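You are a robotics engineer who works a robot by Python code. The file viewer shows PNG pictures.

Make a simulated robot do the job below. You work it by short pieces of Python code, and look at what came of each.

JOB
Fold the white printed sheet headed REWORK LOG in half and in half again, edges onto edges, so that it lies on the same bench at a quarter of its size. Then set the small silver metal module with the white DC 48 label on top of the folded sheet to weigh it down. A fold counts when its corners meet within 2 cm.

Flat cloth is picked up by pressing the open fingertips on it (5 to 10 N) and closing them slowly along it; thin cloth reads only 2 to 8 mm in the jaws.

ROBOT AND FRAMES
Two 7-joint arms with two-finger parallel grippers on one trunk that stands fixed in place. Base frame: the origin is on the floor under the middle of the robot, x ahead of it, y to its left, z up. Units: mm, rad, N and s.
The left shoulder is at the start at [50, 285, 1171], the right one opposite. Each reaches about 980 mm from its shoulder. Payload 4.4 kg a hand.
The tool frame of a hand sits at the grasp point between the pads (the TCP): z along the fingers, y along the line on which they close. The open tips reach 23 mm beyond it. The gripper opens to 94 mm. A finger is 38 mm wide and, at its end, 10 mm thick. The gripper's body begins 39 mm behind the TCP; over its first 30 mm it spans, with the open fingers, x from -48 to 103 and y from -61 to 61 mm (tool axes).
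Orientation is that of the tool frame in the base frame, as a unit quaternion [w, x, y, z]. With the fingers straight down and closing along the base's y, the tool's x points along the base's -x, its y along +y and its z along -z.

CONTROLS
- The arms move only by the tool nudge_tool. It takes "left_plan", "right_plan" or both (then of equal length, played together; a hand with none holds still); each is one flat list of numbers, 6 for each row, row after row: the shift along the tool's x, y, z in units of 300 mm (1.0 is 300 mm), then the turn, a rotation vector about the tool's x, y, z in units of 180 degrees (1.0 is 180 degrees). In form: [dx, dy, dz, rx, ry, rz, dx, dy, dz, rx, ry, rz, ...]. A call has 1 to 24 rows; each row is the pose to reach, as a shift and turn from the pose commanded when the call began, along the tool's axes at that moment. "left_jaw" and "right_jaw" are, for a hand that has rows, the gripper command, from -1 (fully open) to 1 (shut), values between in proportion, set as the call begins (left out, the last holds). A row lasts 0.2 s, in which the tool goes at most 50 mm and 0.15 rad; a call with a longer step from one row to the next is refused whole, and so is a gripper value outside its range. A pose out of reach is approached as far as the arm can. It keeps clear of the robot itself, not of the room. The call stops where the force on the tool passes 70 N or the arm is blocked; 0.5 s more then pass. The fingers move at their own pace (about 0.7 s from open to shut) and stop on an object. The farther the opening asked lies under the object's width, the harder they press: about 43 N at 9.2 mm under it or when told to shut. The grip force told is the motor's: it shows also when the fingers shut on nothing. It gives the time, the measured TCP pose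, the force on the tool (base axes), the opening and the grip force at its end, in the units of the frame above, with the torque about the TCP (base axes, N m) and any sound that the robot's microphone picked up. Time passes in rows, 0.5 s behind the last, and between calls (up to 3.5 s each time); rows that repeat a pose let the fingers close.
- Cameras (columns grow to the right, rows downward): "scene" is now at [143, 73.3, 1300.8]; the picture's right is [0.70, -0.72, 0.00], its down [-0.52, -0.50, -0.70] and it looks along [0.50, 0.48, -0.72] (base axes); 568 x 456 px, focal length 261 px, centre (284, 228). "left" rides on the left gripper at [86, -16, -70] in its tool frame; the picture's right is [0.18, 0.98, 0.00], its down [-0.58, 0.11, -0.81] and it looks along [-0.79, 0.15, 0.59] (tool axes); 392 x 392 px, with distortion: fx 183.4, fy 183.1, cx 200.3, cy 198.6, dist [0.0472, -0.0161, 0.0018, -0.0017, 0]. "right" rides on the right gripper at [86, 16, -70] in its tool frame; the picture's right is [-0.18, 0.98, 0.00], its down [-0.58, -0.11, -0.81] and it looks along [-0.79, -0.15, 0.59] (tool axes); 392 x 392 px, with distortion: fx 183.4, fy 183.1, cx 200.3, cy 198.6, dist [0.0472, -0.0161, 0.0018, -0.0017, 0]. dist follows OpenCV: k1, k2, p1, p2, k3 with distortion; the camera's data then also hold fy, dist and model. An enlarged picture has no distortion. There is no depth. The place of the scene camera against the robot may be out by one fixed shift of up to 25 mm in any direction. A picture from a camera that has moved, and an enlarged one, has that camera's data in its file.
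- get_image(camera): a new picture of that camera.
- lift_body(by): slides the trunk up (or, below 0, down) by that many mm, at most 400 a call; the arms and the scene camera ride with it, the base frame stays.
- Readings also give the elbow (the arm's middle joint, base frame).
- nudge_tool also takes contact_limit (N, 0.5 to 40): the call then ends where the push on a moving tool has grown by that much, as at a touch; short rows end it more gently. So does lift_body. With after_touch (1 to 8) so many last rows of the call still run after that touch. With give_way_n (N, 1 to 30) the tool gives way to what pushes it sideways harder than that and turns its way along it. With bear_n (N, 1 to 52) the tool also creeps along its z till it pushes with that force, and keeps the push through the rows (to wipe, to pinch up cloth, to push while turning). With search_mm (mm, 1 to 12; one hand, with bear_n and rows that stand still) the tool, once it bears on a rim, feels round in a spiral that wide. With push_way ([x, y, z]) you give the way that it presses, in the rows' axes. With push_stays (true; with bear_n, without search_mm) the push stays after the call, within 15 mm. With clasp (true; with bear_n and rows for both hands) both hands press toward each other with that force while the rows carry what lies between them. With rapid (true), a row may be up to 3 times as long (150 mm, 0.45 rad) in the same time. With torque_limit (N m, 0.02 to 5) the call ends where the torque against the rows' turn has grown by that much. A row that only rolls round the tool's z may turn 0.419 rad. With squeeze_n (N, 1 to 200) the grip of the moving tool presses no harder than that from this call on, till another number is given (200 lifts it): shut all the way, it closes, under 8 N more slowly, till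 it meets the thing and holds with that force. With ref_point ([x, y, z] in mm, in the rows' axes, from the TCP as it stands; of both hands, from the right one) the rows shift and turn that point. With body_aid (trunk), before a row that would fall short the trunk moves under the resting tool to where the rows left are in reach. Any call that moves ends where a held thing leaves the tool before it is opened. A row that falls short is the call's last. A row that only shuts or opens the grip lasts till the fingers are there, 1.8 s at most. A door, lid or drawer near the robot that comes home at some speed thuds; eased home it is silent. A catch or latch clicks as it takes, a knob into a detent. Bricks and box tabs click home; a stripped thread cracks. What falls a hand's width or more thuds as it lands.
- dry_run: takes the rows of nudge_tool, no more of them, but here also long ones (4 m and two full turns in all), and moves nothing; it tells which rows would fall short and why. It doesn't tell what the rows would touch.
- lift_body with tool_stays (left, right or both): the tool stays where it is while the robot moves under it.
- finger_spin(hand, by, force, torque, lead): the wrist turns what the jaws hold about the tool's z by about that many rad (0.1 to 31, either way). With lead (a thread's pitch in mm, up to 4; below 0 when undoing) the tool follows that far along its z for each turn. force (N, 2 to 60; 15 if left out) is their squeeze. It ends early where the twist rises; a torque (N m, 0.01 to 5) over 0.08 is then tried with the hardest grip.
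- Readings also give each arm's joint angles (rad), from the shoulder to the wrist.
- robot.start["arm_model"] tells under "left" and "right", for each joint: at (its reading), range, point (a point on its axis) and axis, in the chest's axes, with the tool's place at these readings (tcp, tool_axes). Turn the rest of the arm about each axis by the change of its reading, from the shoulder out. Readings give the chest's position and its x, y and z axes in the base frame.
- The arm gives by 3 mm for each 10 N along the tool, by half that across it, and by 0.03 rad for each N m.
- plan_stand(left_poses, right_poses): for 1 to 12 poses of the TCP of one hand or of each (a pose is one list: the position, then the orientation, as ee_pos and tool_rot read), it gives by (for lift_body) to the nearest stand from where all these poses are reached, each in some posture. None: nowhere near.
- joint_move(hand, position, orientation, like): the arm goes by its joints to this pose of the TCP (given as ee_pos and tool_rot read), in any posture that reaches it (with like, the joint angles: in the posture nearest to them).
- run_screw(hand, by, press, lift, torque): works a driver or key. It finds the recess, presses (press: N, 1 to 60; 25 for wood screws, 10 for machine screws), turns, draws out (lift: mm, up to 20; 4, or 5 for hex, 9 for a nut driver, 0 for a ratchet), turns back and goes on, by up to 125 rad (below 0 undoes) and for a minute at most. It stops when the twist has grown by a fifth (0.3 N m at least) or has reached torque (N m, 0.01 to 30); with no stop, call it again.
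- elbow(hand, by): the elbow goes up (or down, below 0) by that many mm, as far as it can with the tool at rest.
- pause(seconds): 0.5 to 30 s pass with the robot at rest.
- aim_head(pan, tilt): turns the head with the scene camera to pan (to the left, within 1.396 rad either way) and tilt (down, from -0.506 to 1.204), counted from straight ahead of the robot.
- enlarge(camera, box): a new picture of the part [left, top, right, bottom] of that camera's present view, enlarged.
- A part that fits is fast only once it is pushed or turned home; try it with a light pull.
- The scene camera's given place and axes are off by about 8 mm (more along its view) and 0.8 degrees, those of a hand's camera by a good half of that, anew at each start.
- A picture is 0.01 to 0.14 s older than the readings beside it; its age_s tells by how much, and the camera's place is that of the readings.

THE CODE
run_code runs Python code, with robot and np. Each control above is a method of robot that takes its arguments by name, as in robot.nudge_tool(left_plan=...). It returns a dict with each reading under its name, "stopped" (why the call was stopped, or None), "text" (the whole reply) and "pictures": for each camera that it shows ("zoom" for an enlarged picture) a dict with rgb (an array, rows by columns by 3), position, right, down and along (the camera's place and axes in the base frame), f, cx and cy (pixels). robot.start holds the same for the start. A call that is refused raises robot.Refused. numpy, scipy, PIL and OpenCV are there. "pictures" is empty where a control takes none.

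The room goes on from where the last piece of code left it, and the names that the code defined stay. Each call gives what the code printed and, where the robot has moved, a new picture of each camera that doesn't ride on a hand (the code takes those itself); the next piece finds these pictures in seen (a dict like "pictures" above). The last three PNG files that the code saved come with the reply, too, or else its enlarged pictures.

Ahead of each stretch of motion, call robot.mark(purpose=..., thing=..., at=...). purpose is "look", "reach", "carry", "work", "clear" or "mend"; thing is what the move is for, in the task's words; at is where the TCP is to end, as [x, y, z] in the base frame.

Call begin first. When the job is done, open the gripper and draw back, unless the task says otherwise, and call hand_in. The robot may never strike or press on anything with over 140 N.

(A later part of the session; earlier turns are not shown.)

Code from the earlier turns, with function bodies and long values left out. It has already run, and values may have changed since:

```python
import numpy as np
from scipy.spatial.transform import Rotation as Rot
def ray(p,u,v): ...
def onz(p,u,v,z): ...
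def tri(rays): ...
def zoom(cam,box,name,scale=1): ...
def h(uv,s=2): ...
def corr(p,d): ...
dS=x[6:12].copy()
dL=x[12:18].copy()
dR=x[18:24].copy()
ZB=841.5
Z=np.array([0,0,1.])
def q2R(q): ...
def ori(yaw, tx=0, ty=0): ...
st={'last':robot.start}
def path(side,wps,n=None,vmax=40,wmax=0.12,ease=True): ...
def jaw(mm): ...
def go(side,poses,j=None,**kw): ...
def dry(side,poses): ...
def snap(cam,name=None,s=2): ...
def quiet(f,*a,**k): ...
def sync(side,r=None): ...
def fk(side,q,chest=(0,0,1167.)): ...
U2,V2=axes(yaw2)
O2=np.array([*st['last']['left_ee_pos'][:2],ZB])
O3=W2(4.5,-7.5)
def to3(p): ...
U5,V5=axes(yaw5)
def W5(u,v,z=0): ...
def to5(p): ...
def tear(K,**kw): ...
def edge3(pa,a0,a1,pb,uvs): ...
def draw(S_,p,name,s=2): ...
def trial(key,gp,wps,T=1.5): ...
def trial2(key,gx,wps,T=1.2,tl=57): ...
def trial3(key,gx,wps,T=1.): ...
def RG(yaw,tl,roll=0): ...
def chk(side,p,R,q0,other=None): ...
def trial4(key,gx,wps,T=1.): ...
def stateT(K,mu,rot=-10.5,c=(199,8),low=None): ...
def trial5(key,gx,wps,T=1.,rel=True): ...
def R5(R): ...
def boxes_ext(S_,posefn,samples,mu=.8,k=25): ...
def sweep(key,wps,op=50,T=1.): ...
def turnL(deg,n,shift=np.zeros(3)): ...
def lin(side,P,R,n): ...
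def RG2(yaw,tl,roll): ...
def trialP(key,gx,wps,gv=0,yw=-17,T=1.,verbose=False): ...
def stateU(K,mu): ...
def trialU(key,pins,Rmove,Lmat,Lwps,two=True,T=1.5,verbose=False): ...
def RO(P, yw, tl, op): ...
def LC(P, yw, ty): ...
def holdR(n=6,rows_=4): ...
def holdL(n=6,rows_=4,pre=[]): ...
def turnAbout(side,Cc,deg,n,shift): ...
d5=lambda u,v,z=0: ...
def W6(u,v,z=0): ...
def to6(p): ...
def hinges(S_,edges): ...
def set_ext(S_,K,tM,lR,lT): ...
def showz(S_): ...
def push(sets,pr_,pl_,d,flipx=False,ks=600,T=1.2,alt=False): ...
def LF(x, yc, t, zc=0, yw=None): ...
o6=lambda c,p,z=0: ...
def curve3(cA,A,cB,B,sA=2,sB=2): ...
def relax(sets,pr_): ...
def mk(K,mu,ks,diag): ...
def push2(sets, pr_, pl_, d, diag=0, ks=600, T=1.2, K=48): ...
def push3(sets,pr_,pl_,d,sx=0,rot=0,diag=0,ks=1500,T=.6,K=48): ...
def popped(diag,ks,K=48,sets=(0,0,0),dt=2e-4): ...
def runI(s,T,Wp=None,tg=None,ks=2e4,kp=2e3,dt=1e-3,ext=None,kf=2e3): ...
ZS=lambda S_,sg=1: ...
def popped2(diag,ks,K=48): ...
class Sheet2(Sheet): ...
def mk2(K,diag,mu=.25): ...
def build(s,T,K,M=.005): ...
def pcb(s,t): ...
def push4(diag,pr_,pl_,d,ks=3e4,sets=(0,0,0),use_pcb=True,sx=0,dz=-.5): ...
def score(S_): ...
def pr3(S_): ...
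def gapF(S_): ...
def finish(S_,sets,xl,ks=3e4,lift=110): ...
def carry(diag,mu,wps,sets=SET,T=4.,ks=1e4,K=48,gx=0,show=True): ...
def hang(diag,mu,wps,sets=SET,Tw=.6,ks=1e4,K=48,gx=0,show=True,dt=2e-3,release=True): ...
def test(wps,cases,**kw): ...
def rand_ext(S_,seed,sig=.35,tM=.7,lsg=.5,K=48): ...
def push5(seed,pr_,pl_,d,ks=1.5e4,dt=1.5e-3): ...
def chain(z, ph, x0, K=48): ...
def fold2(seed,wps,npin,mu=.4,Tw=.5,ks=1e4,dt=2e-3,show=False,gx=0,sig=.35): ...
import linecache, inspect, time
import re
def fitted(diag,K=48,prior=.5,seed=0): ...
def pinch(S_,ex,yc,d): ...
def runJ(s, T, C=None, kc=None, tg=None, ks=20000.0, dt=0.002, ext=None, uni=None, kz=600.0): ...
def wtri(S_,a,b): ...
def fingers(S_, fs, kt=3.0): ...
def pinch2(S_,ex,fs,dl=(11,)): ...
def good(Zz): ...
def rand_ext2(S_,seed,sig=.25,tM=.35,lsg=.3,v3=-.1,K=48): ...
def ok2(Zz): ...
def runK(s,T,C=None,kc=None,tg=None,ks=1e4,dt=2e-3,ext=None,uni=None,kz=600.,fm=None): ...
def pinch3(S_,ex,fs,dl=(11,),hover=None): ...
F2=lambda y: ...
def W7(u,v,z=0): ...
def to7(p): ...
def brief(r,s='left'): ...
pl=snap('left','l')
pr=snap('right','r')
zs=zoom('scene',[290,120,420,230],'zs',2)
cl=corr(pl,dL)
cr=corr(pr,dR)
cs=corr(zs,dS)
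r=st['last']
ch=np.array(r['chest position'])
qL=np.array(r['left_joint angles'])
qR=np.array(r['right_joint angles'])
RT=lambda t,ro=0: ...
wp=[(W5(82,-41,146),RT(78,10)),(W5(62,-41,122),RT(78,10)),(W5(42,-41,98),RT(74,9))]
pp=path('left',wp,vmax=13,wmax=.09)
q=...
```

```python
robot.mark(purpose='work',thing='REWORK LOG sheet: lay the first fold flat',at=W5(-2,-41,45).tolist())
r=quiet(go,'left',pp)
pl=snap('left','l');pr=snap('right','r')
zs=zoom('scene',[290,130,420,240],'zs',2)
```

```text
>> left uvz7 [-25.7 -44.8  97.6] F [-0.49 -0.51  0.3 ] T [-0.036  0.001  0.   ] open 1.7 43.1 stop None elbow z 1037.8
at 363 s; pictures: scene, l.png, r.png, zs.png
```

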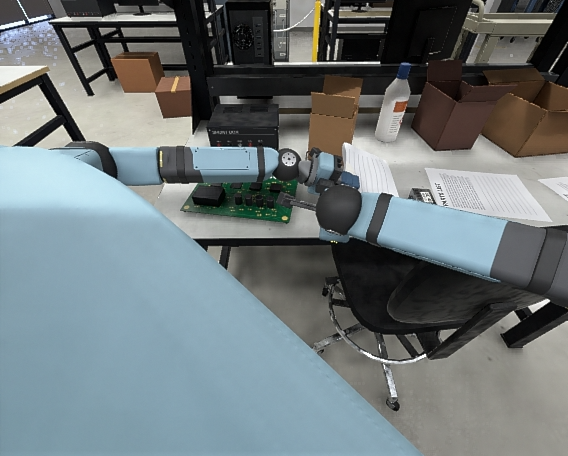

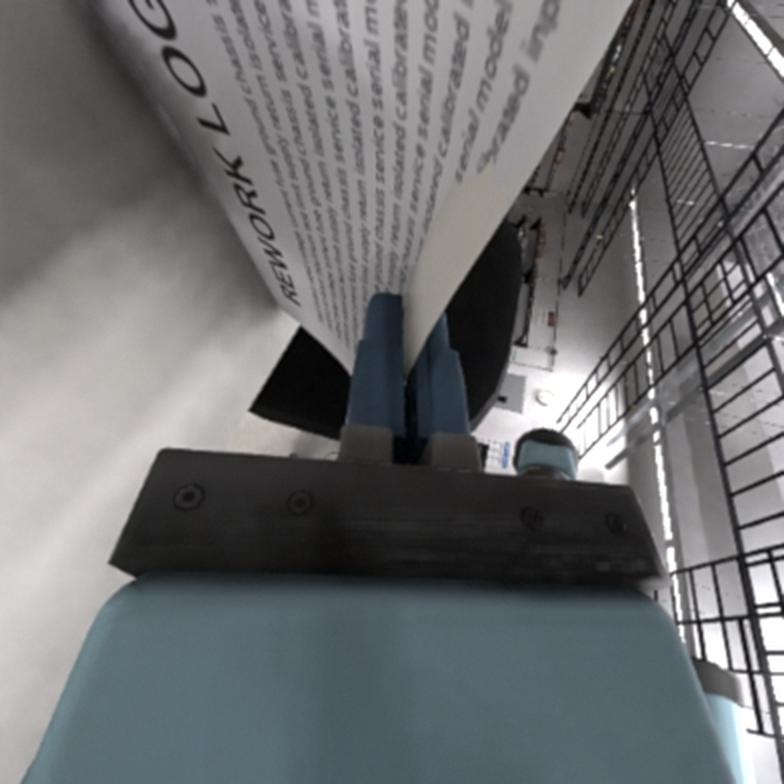

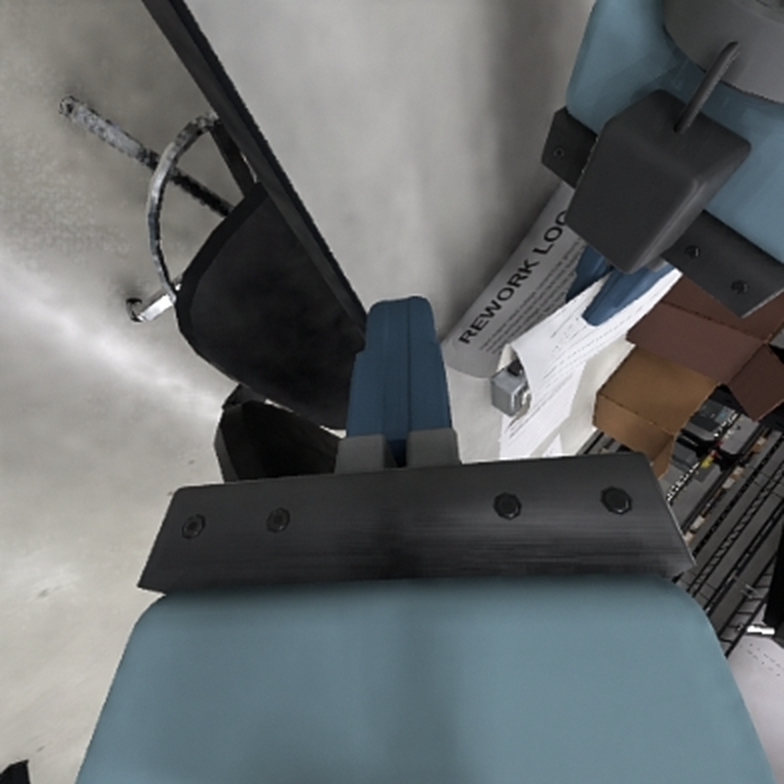

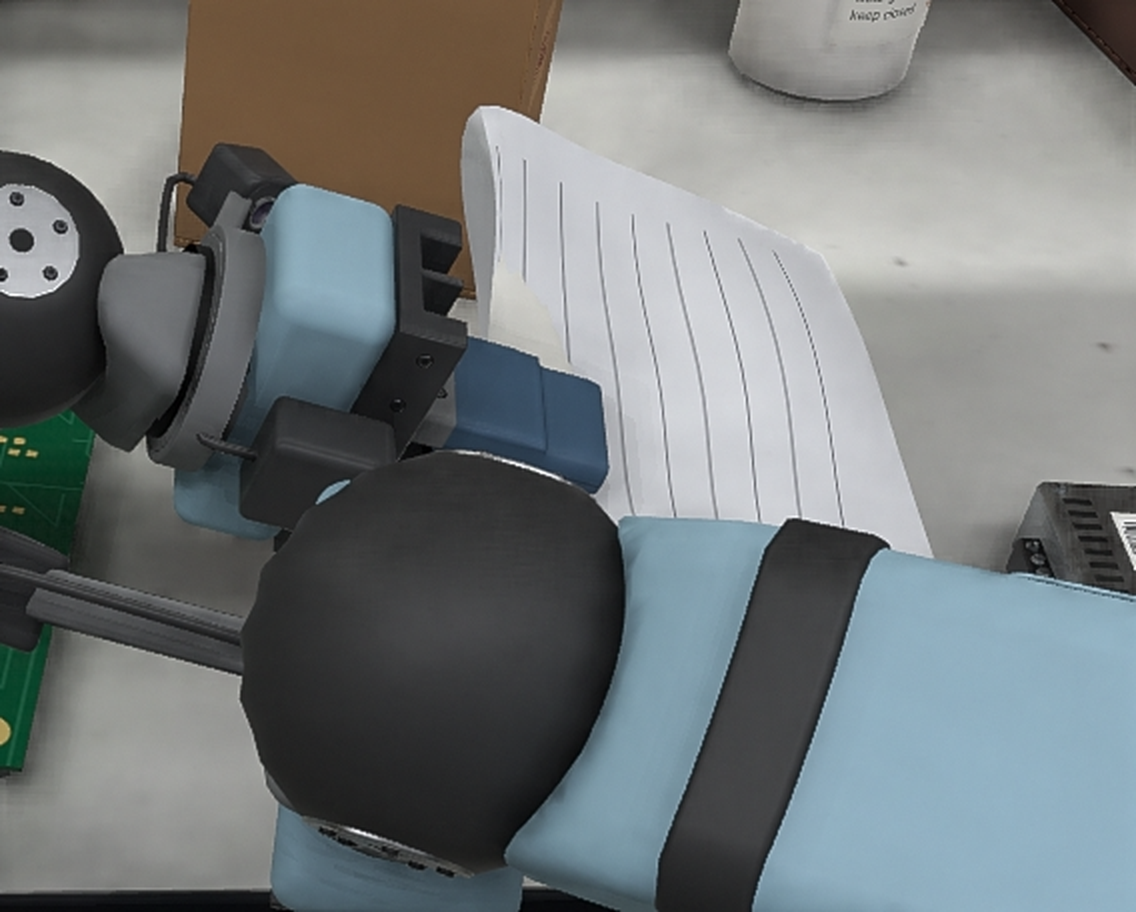

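```python
zr=zoom('right',[210,70,330,200],'zr',2);zl=zoom('left',[0,0,200,200],'zl',2)
cl=corr(pl,dL);cr=corr(pr,dR);cs=corr(zs,dS)
for n,rs in [('O',[(cr,(553,232)),(cl,(183,70))]),('front text corner',[(cr,(441,349)),(cl,(280,308))]),('R',[(cr,(468,338)),(cl,(292,297))]),('K',[(cr,(522,272)),(cl,(245,195))])]:
    X,e=tri([ray(c,*h(uv)) for c,uv in rs]);print(n,to5(X).round(1),e)
print('TCP',to5(st['last']['left_ee_pos']),'cam',to5(cl['position']))
print([to5(onz(cl,*h(uv),ZB+1)).round().tolist() for uv in[(100,0),(190,140),(280,308)]])
```

```text
O [91.3 19.2 19.3] [0.9, 0.9]
front text corner [124.4 -90.8   4.8] [1.5, 1.5]
R [117.5 -75.2  19. ] [1.2, 1.2]
K [ 99.8 -17.2  21.1] [0.8, 0.8]
TCP [ 40.59394078 -40.19173315  97.6       ] cam [-27.82629859  45.9318925  115.81223737]
[[90.0, 32.0, 1.0], [104.0, -3.0, 1.0], [127.0, -94.0, 1.0]]
at 363 s; pictures: zr.png, zl.png
```

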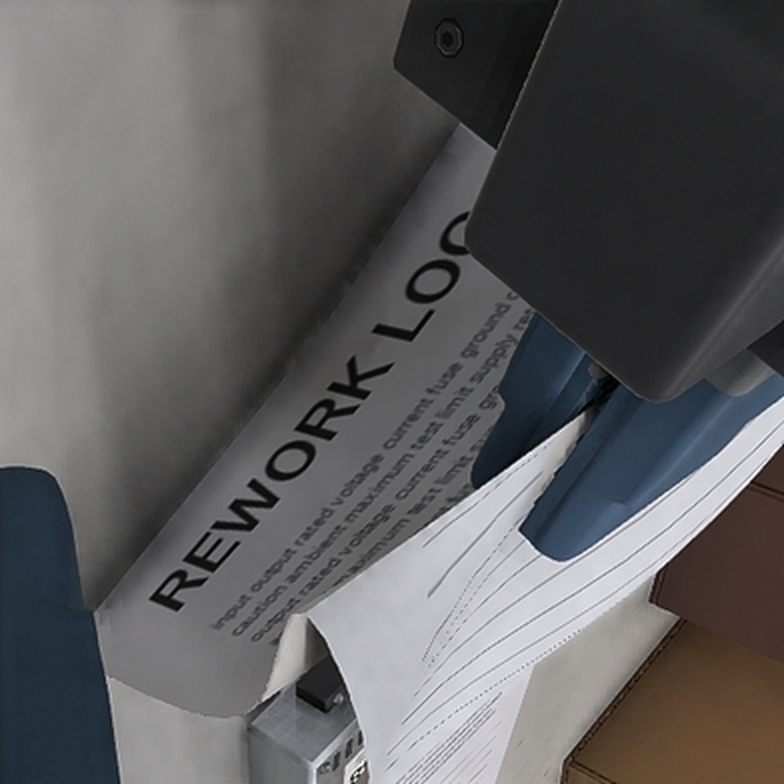

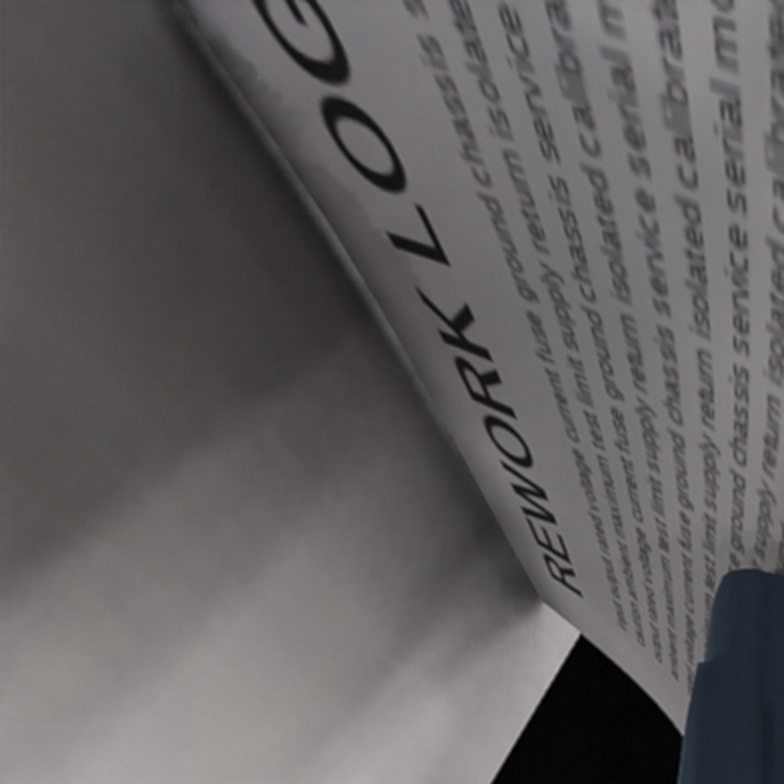

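```python
sync('left')
pp=path('left',[(W5(14,-41,76),RT(70,6))],n=6)
dry('left',pp)
r=quiet(go,'left',pp)
pl=snap('left','l');pr=snap('right','r')
zs=zoom('scene',[290,130,420,240],'zs',2)
```

```text
every row is in reach
>> left uvz7 [-50.2 -50.1  76.5] F [ 0.21  0.47 -0.2 ] T [ 0.038 -0.015  0.01 ] open 1.7 42.5 stop None elbow z 1047.1
at 365 s; pictures: scene, l.png, r.png, zs.png
```

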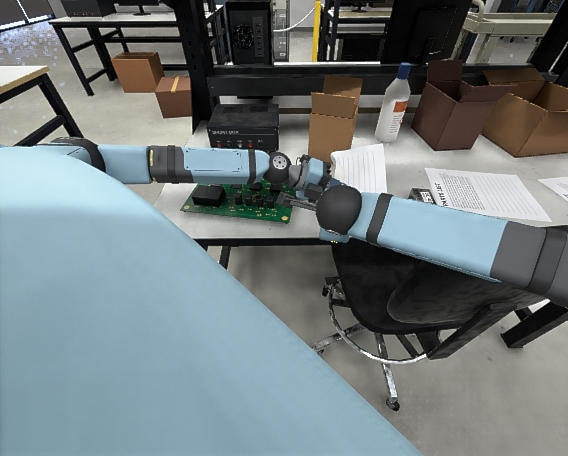

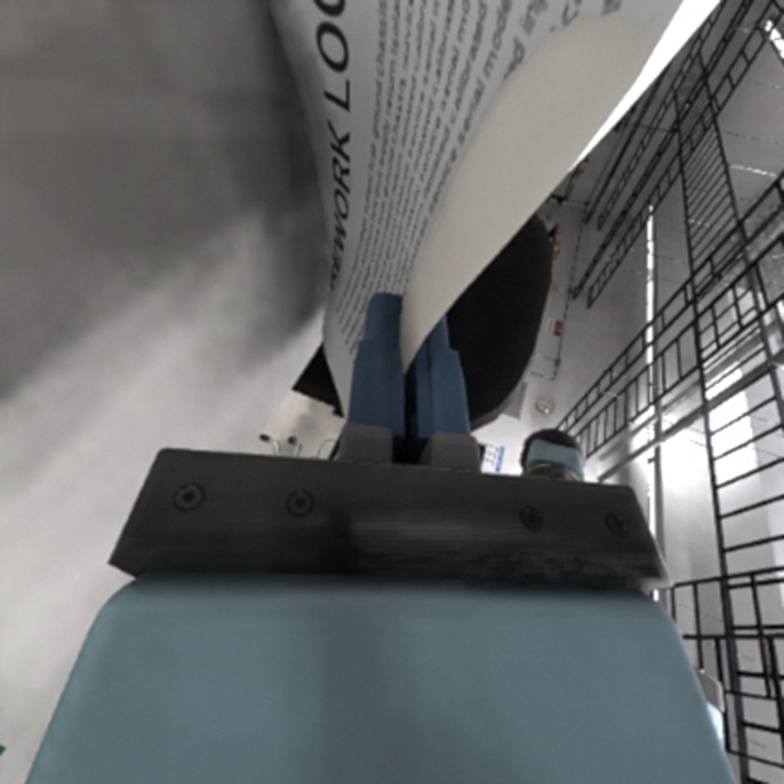

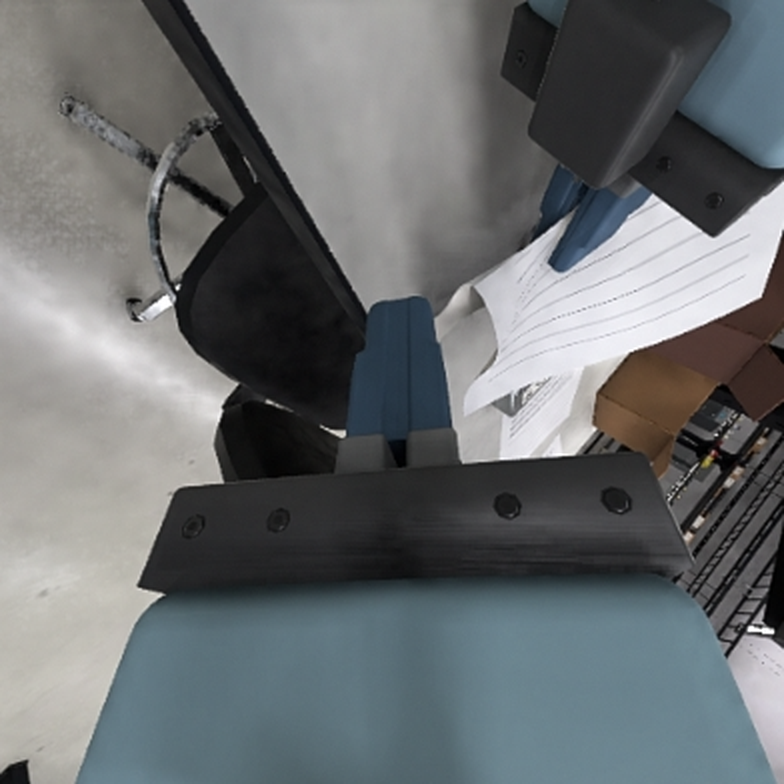

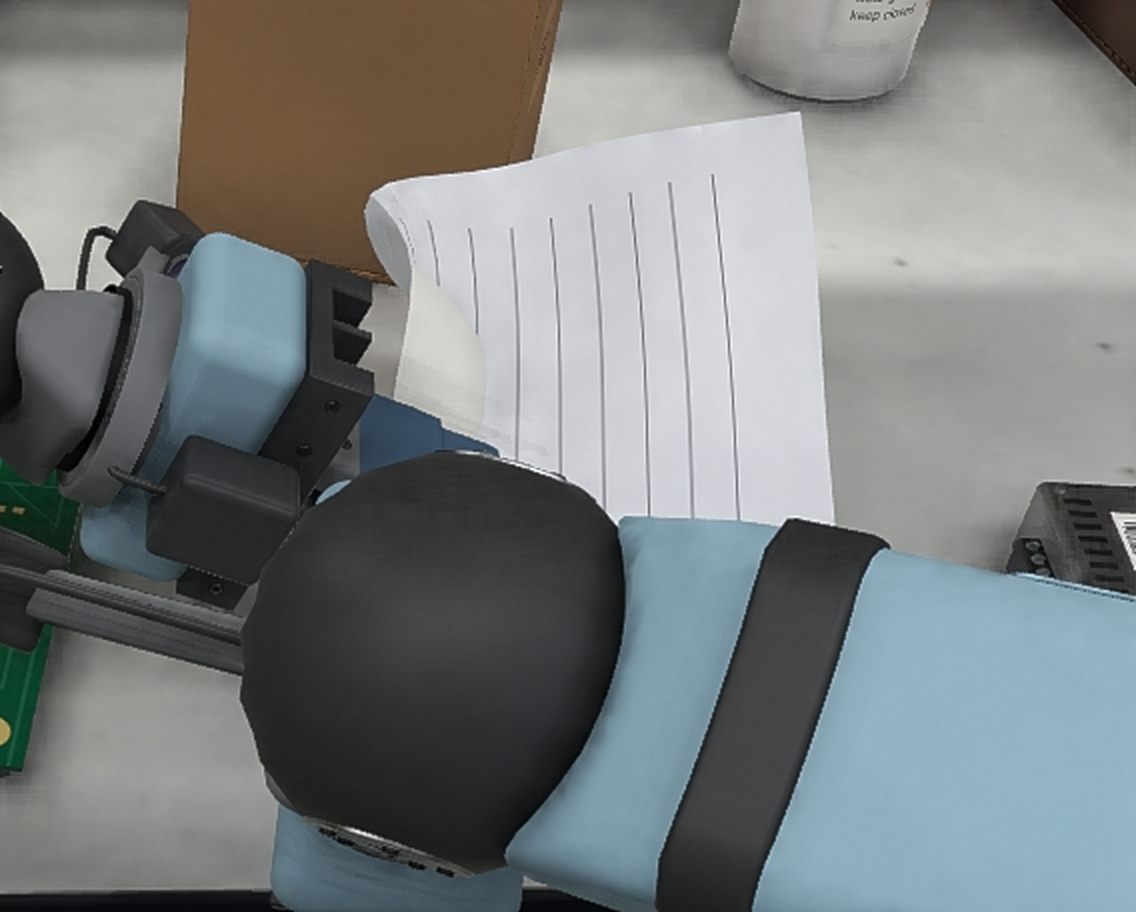

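```python
sync('left')
pp=path('left',[(W5(2,-41,58),RT(56,2)),(W5(-4,-41,42),RT(47,0))],n=7)
dry('left',pp)
r=quiet(go,'left',pp)
pl=snap('left','l');pr=snap('right','r')
zs=zoom('scene',[290,130,420,240],'zs',2)
```

```text
every row is in reach
>> left uvz7 [-71.2 -47.8  41. ] F [ 0.42 -0.79 -0.3 ] T [-0.003 -0.022  0.03 ] open 1.7 43.4 stop None elbow z 1082.8
at 367 s; pictures: scene, l.png, r.png, zs.png
```

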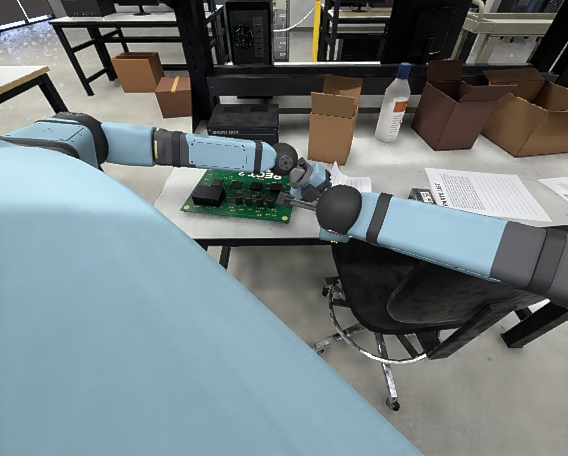

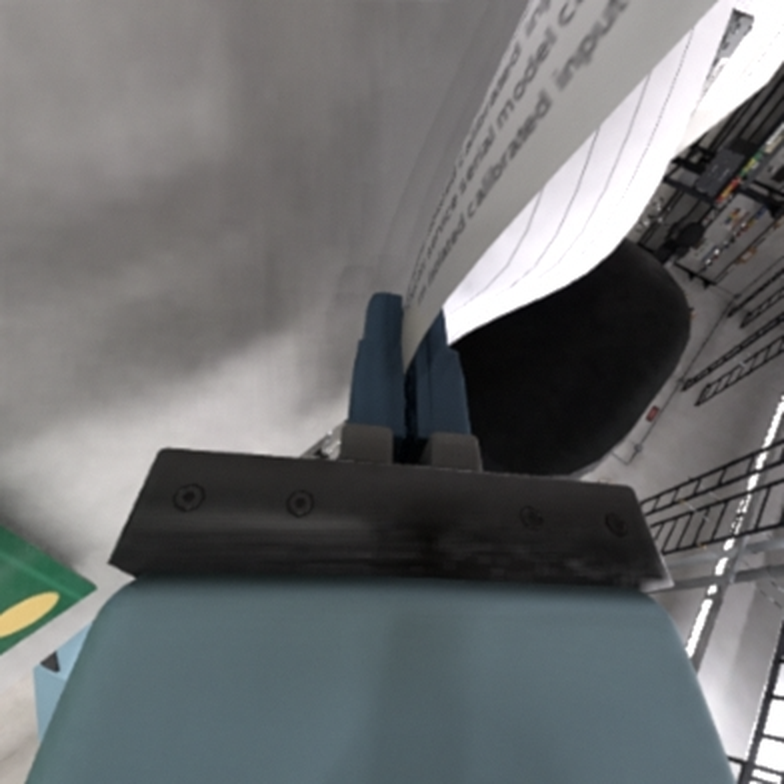

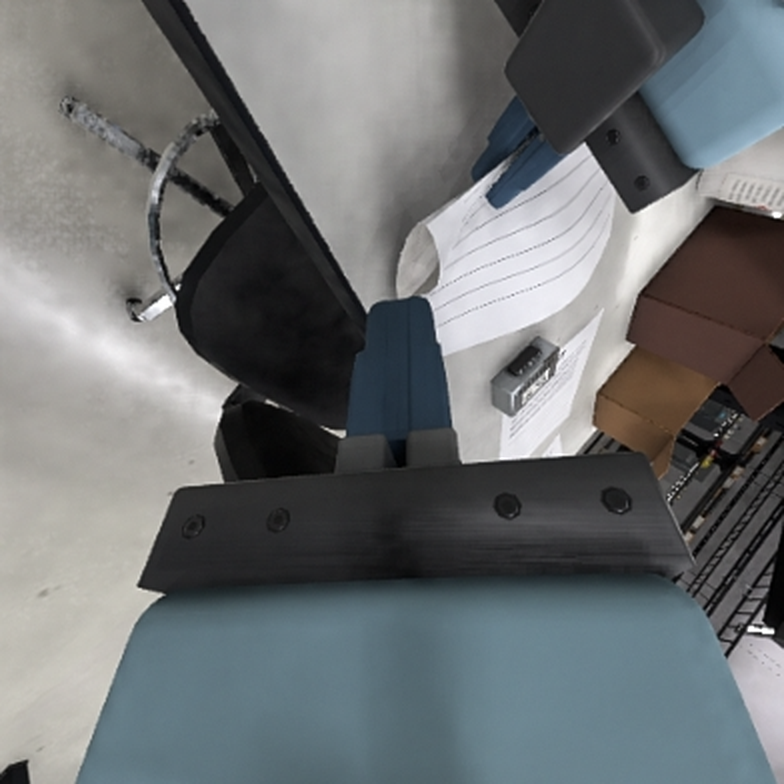

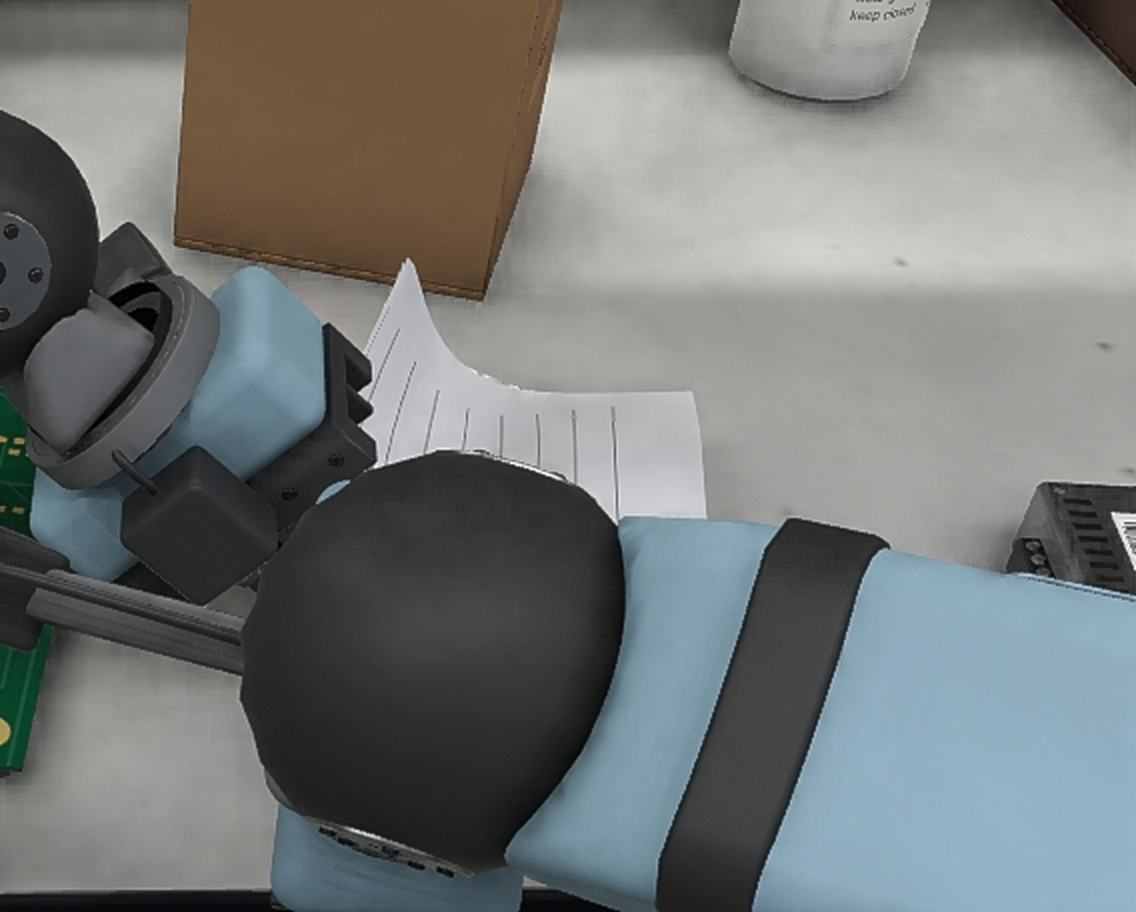

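```python
sync('left')
robot.mark(purpose='clear',thing='REWORK LOG sheet, folded once',at=W5(-40,-30,92).tolist())
r=quiet(go,'left',[(W5(-5,-41,44),RT(47)),(W5(-7,-41,46),RT(47))],jaw(30))
pp=path('left',[(W5(-38,-40,55),RT(38)),(W5(-42,-32,92),ori(-132,-18))],vmax=20,wmax=.1)
r=quiet(go,'left',pp)
pl=snap('left','l');pr=snap('right','r')
zs=zoom('scene',[290,130,420,240],'zs',2)
```

```text
>> left uvz7 [-73.4 -48.1  47.3] F [0.15 0.38 0.  ] T [0.048 0.015 0.   ] open 29.8 0.1 stop None elbow z 1086.7 
>> left uvz7 [-108.9  -41.3   93.6] F [0.64 0.9  0.  ] T [-0.017 -0.024  0.01 ] open 29.8 0.1 stop None elbow z 1114.3
at 370 s; pictures: scene, l.png, r.png, zs.png
```

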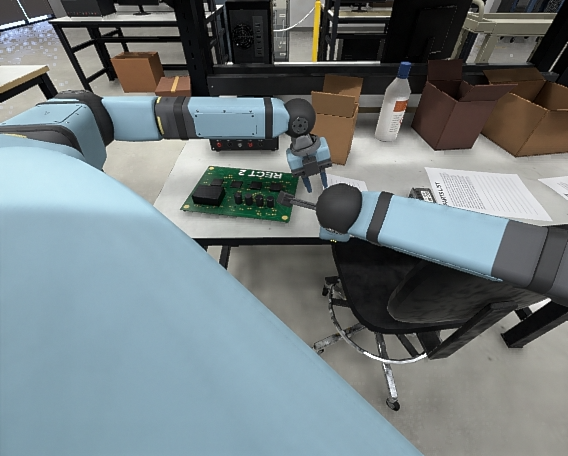

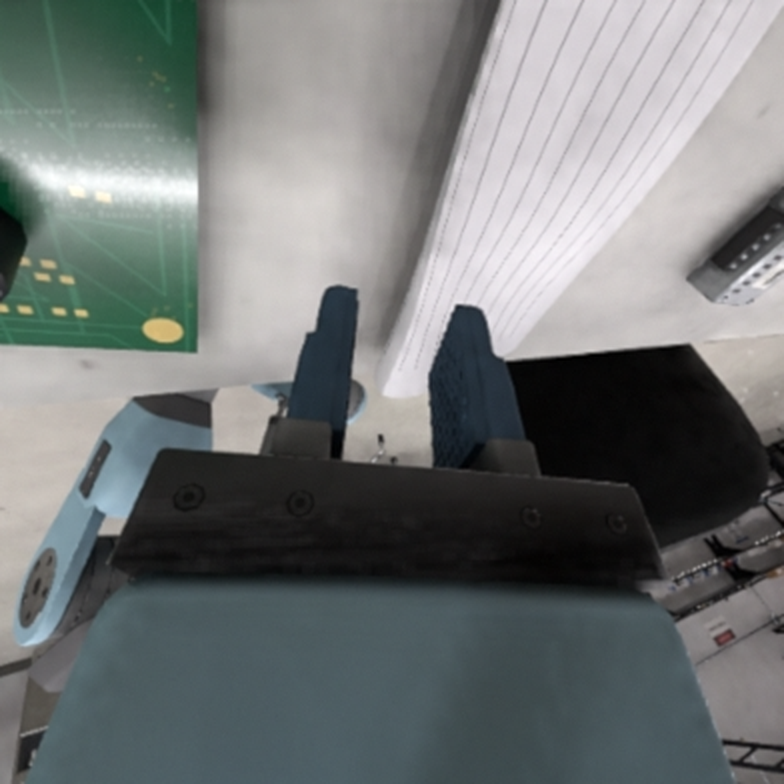

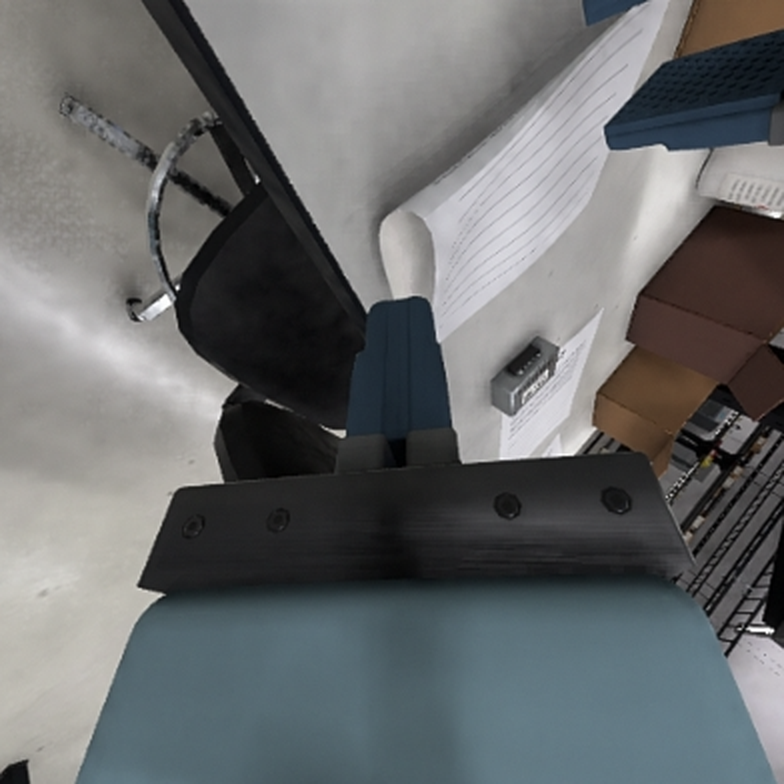

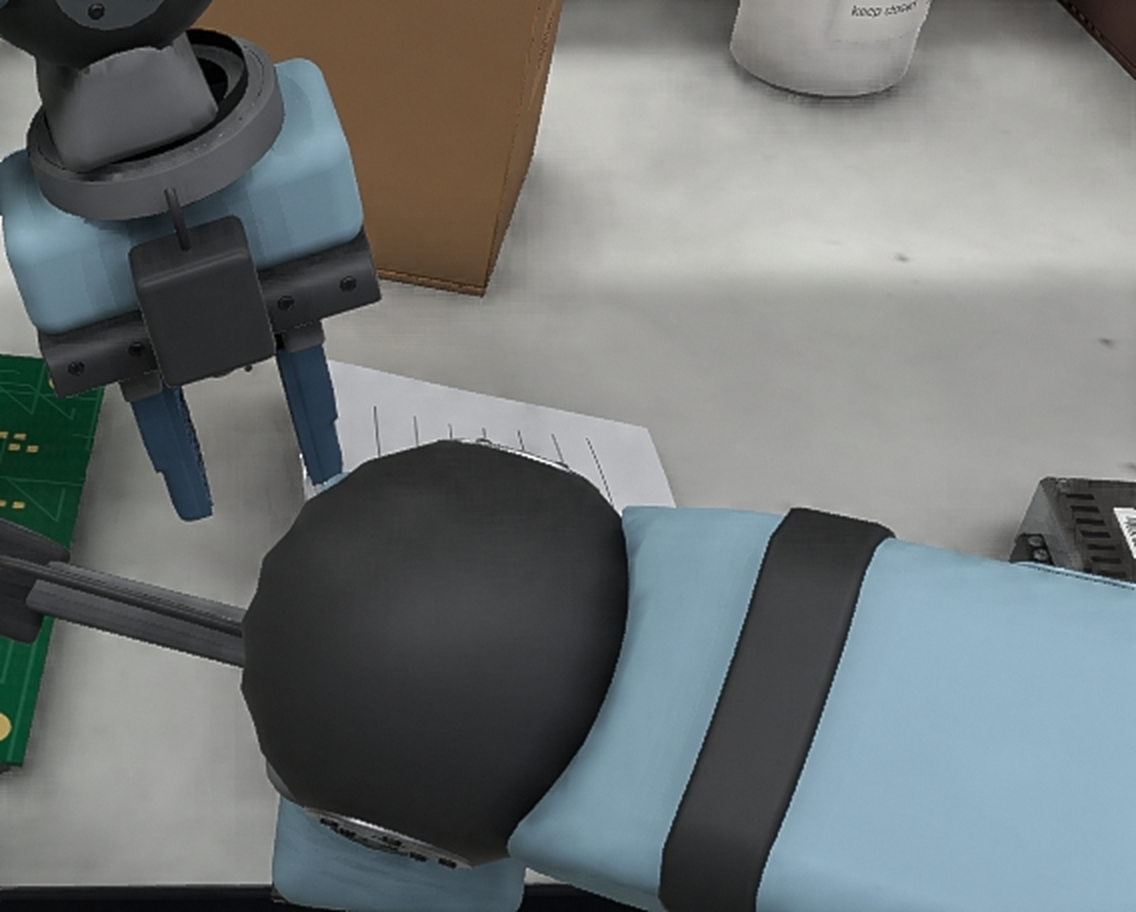

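```python
sync('left')
R5=ori(-51)
robot.mark(purpose='reach',thing='REWORK LOG sheet: crease of the first fold',at=W5(24,-12,82).tolist())
pp=path('left',[(W5(-10,-20,96),ori(-95,-7)),(W5(24,-12,84),R5)],vmax=25,wmax=.125)
dry('left',pp)
r=quiet(go,'left',pp,-1.0)
pl=snap('left','l');zr=zoom('right',[170,0,350,190],'zr',2)
zs=zoom('scene',[300,150,400,230],'zs',2)
```

```text
every row is in reach
>> left uvz7 [-43.2 -15.9  83.9] F [0.15 1.24 0.3 ] T [-0.027  0.031  0.   ] open 93.8 0.2 stop None elbow z 1079.4
at 374 s; pictures: scene, l.png, zr.png, zs.png
```

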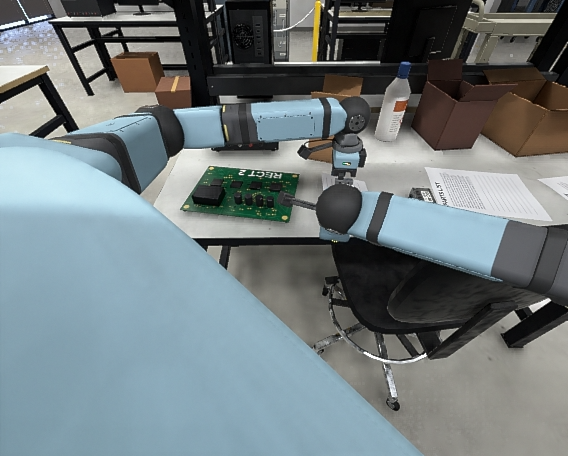

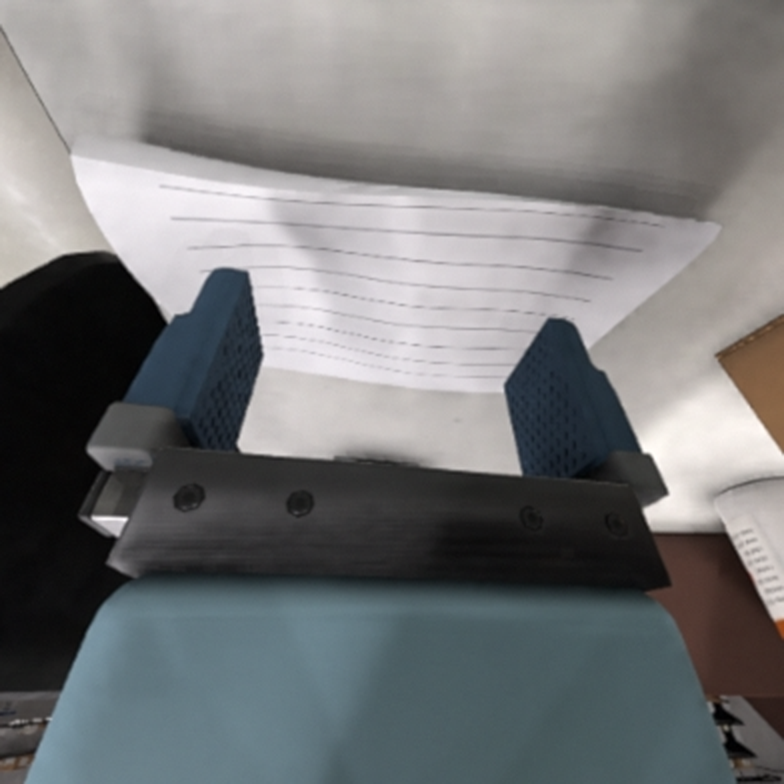

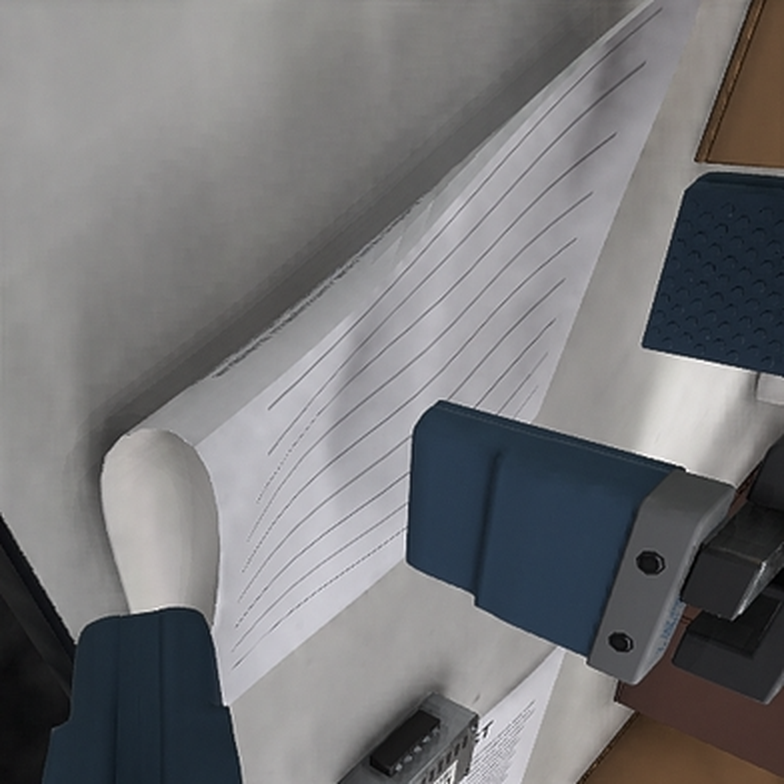

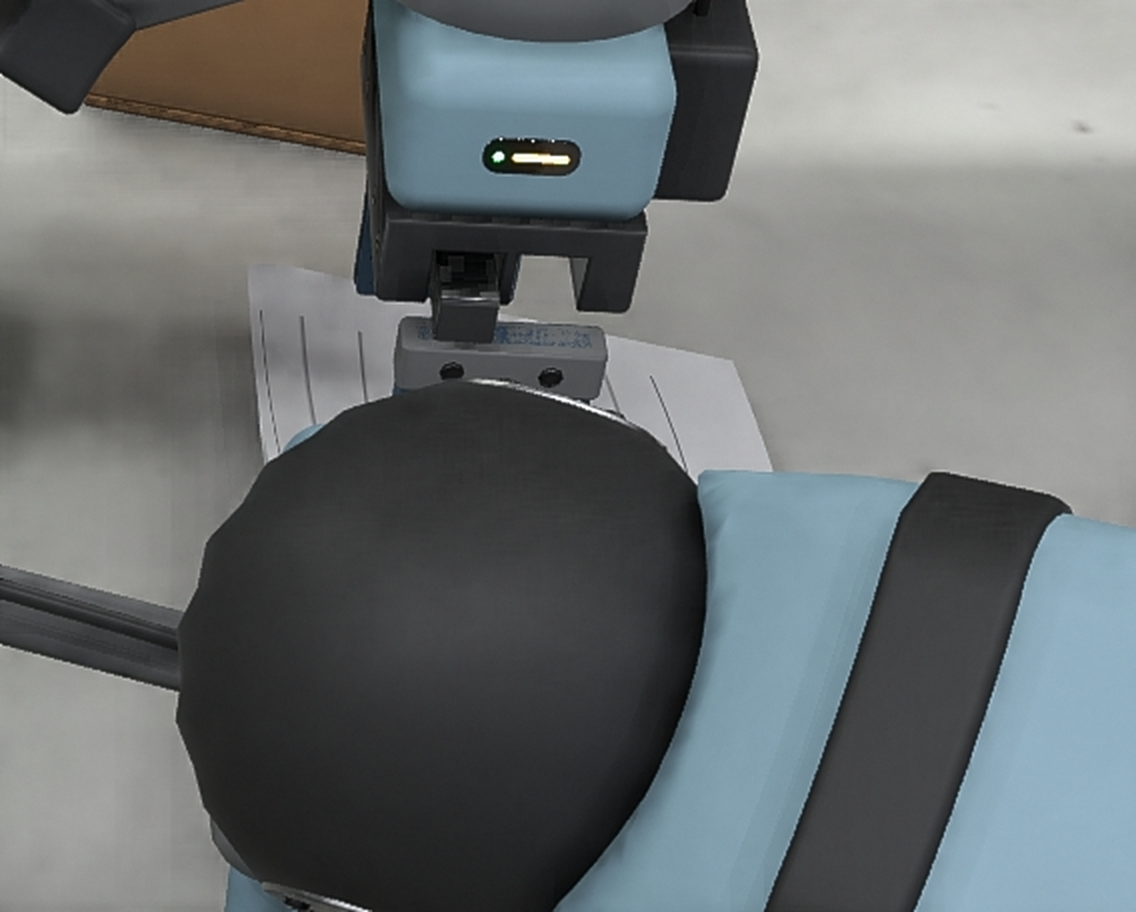

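```python
cl=corr(pl,dL);cr=corr(zr,dR);cs=corr(zs,dS)
for n,rs in [('l1 near',[(cl,(160,186)),(cr,(268,409))]),('l2 near',[(cl,(171,218)),(cr,(268,455))]),('l3 near',[(cl,(187,248)),(cr,(257,503))]),('l4 near',[(cl,(201,271)),(cr,(248,540))]),
  ('l1 far',[(cl,(666,226)),(cr,(662,7)),(cs,(261,310))]),('l2 far',[(cl,(643,250)),(cr,(645,62)),(cs,(302,316))]),('l3 far',[(cl,(612,278)),(cr,(617,133)),(cs,(360,332))]),('l4 far',[(cl,(591,301)),(cr,(593,192))]),('l9 far',[(cr,(539,382)),(cs,(652,376))]),
  ('crease far',[(cl,(721,226)),(cs,(249,266))]),('front top',[(cl,(71,153)),(cr,(194,446))]),('front crease',[(cl,(77,137)),(cr,(135,429))]),('far open corner',[(cr,(537,415)),(cs,(734,361))])]:
    X,e=tri([ray(c,*h(uv)) for c,uv in rs]);print(n,to5(X).round(1),e)
print('front open corner',[to5(onz(cr,*h((228,705)),ZB+z)).round() for z in(0,5,10)])
zl=zoom('left',[110,80,270,210],'zl',2)
```

```text
l1 near [  5.6 -85.5  36.4] [0.1, 0.1]
l2 near [ 16.2 -86.   35.3] [0.1, 0.1]
l3 near [ 30.2 -86.5  30.1] [0.1, 0.1]
l4 near [ 43.4 -86.5  24.9] [0.0, 0.0]
l1 far [-7. 82. 25.] [0.5, 1.8, 2.0]
l2 far [ 3.6 81.7 23.8] [0.8, 1.8, 2.1]
l3 far [18.9 80.9 20.5] [0.8, 1.7, 2.0]
l4 far [35.9 84.5 13.4] [0.6, 0.6]
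l9 far [97.  85.4  8.8] [1.9, 1.9]
crease far [-11.8  96.7  29.9] [1.0, 1.0]
front top [   1.3 -106.8   36.1] [0.1, 0.1]
front crease [   0.6 -110.8   23.6] [1.7, 1.7]
far open corner [122.  103.5   1.8] [2.4, 2.4]
front open corner [array([127., -86.,   0.]), array([120., -90.,   5.]), array([113., -94.,  10.])]
at 374 s; pictures: zl.png
```

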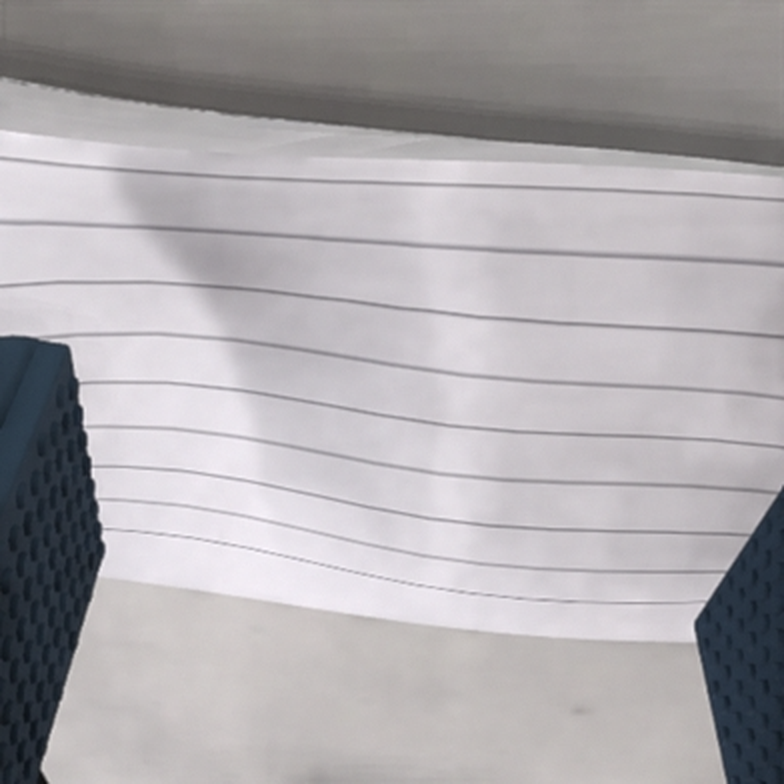

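```python
r=st['last'];pT=np.array(r['left_ee_pos']);RT_=q2R(r['left_tool_rot'])
def camAt(c,pT,RT_,p,R):
    Q=R*RT_.inv();q=dict(c);q['position']=p+Q.apply(np.array(c['position'])-pT)
    for k in('right','down','along'): q[k]=Q.apply(np.array(c[k]))
    return q
c=camAt(cl,pT,RT_,O2+24*Z,ori(np.degrees(np.arctan2(U2[1],U2[0]))))
print('yaw2',np.degrees(np.arctan2(U2[1],U2[0])),'O3 in 5',to5(O3))
for n,uv in [('l1 near',(77,249)),('l1 far',(651,310)),('l2 near',(91,281)),('l2 far',(632,332)),('crease far',(715,311)),('crease near0',(0,232))]: print(n,to3(onz(c,*h(uv),ZB+.5)).round(1))
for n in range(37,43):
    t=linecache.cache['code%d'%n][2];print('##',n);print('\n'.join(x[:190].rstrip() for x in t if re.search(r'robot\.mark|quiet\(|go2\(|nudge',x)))
```

```text
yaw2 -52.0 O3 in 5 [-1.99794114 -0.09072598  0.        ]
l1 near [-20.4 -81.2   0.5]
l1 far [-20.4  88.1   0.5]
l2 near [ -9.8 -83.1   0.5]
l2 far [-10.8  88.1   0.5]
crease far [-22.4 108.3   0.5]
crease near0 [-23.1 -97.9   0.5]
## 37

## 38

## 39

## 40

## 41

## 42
at 374 s; pictures: none, as the robot has not moved
```

```python
sync('left')
yaw8=-47.7;R8=ori(yaw8)
robot.mark(purpose='work',thing='REWORK LOG sheet: press the first crease flat',at=W5(9,11,24).tolist())
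pp=[(W5(u,v,z),R) for (u,v,z),R in zip([(23,-6,78),(22,4,68),(22,10,59),(21,11.5,52),(17,11.3,45),(13.5,11.2,38),(11,11,32),(9.5,11,27.5)],[ori(-50),ori(-48.5)]+[R8]*6)]
r=quiet(go,'left',pp)
pl=snap('left','l0')
if abs(r['left_force'][2])<6:
    r=quiet(go,'left',[(W5(9,11,25),R8)]*4,bear_n=11)
pl=snap('left','l');zr=zoom('right',[170,0,350,190],'zr',2)
```

```text
>> left uvz7 [-60.3   2.6  27.6] F [ 0.6  -0.19  1.7 ] T [ 0.033 -0.023  0.   ] open 93.8 0.1 stop None elbow z 1063.3 
>> left uvz7 [-59.6   3.1  22.1] F [0.19 0.5  6.9 ] T [-0.141  0.113 -0.04 ] open 93.9 0.8 stop None elbow z 1058.0
at 377 s; pictures: scene, l0.png, l.png, zr.png
```

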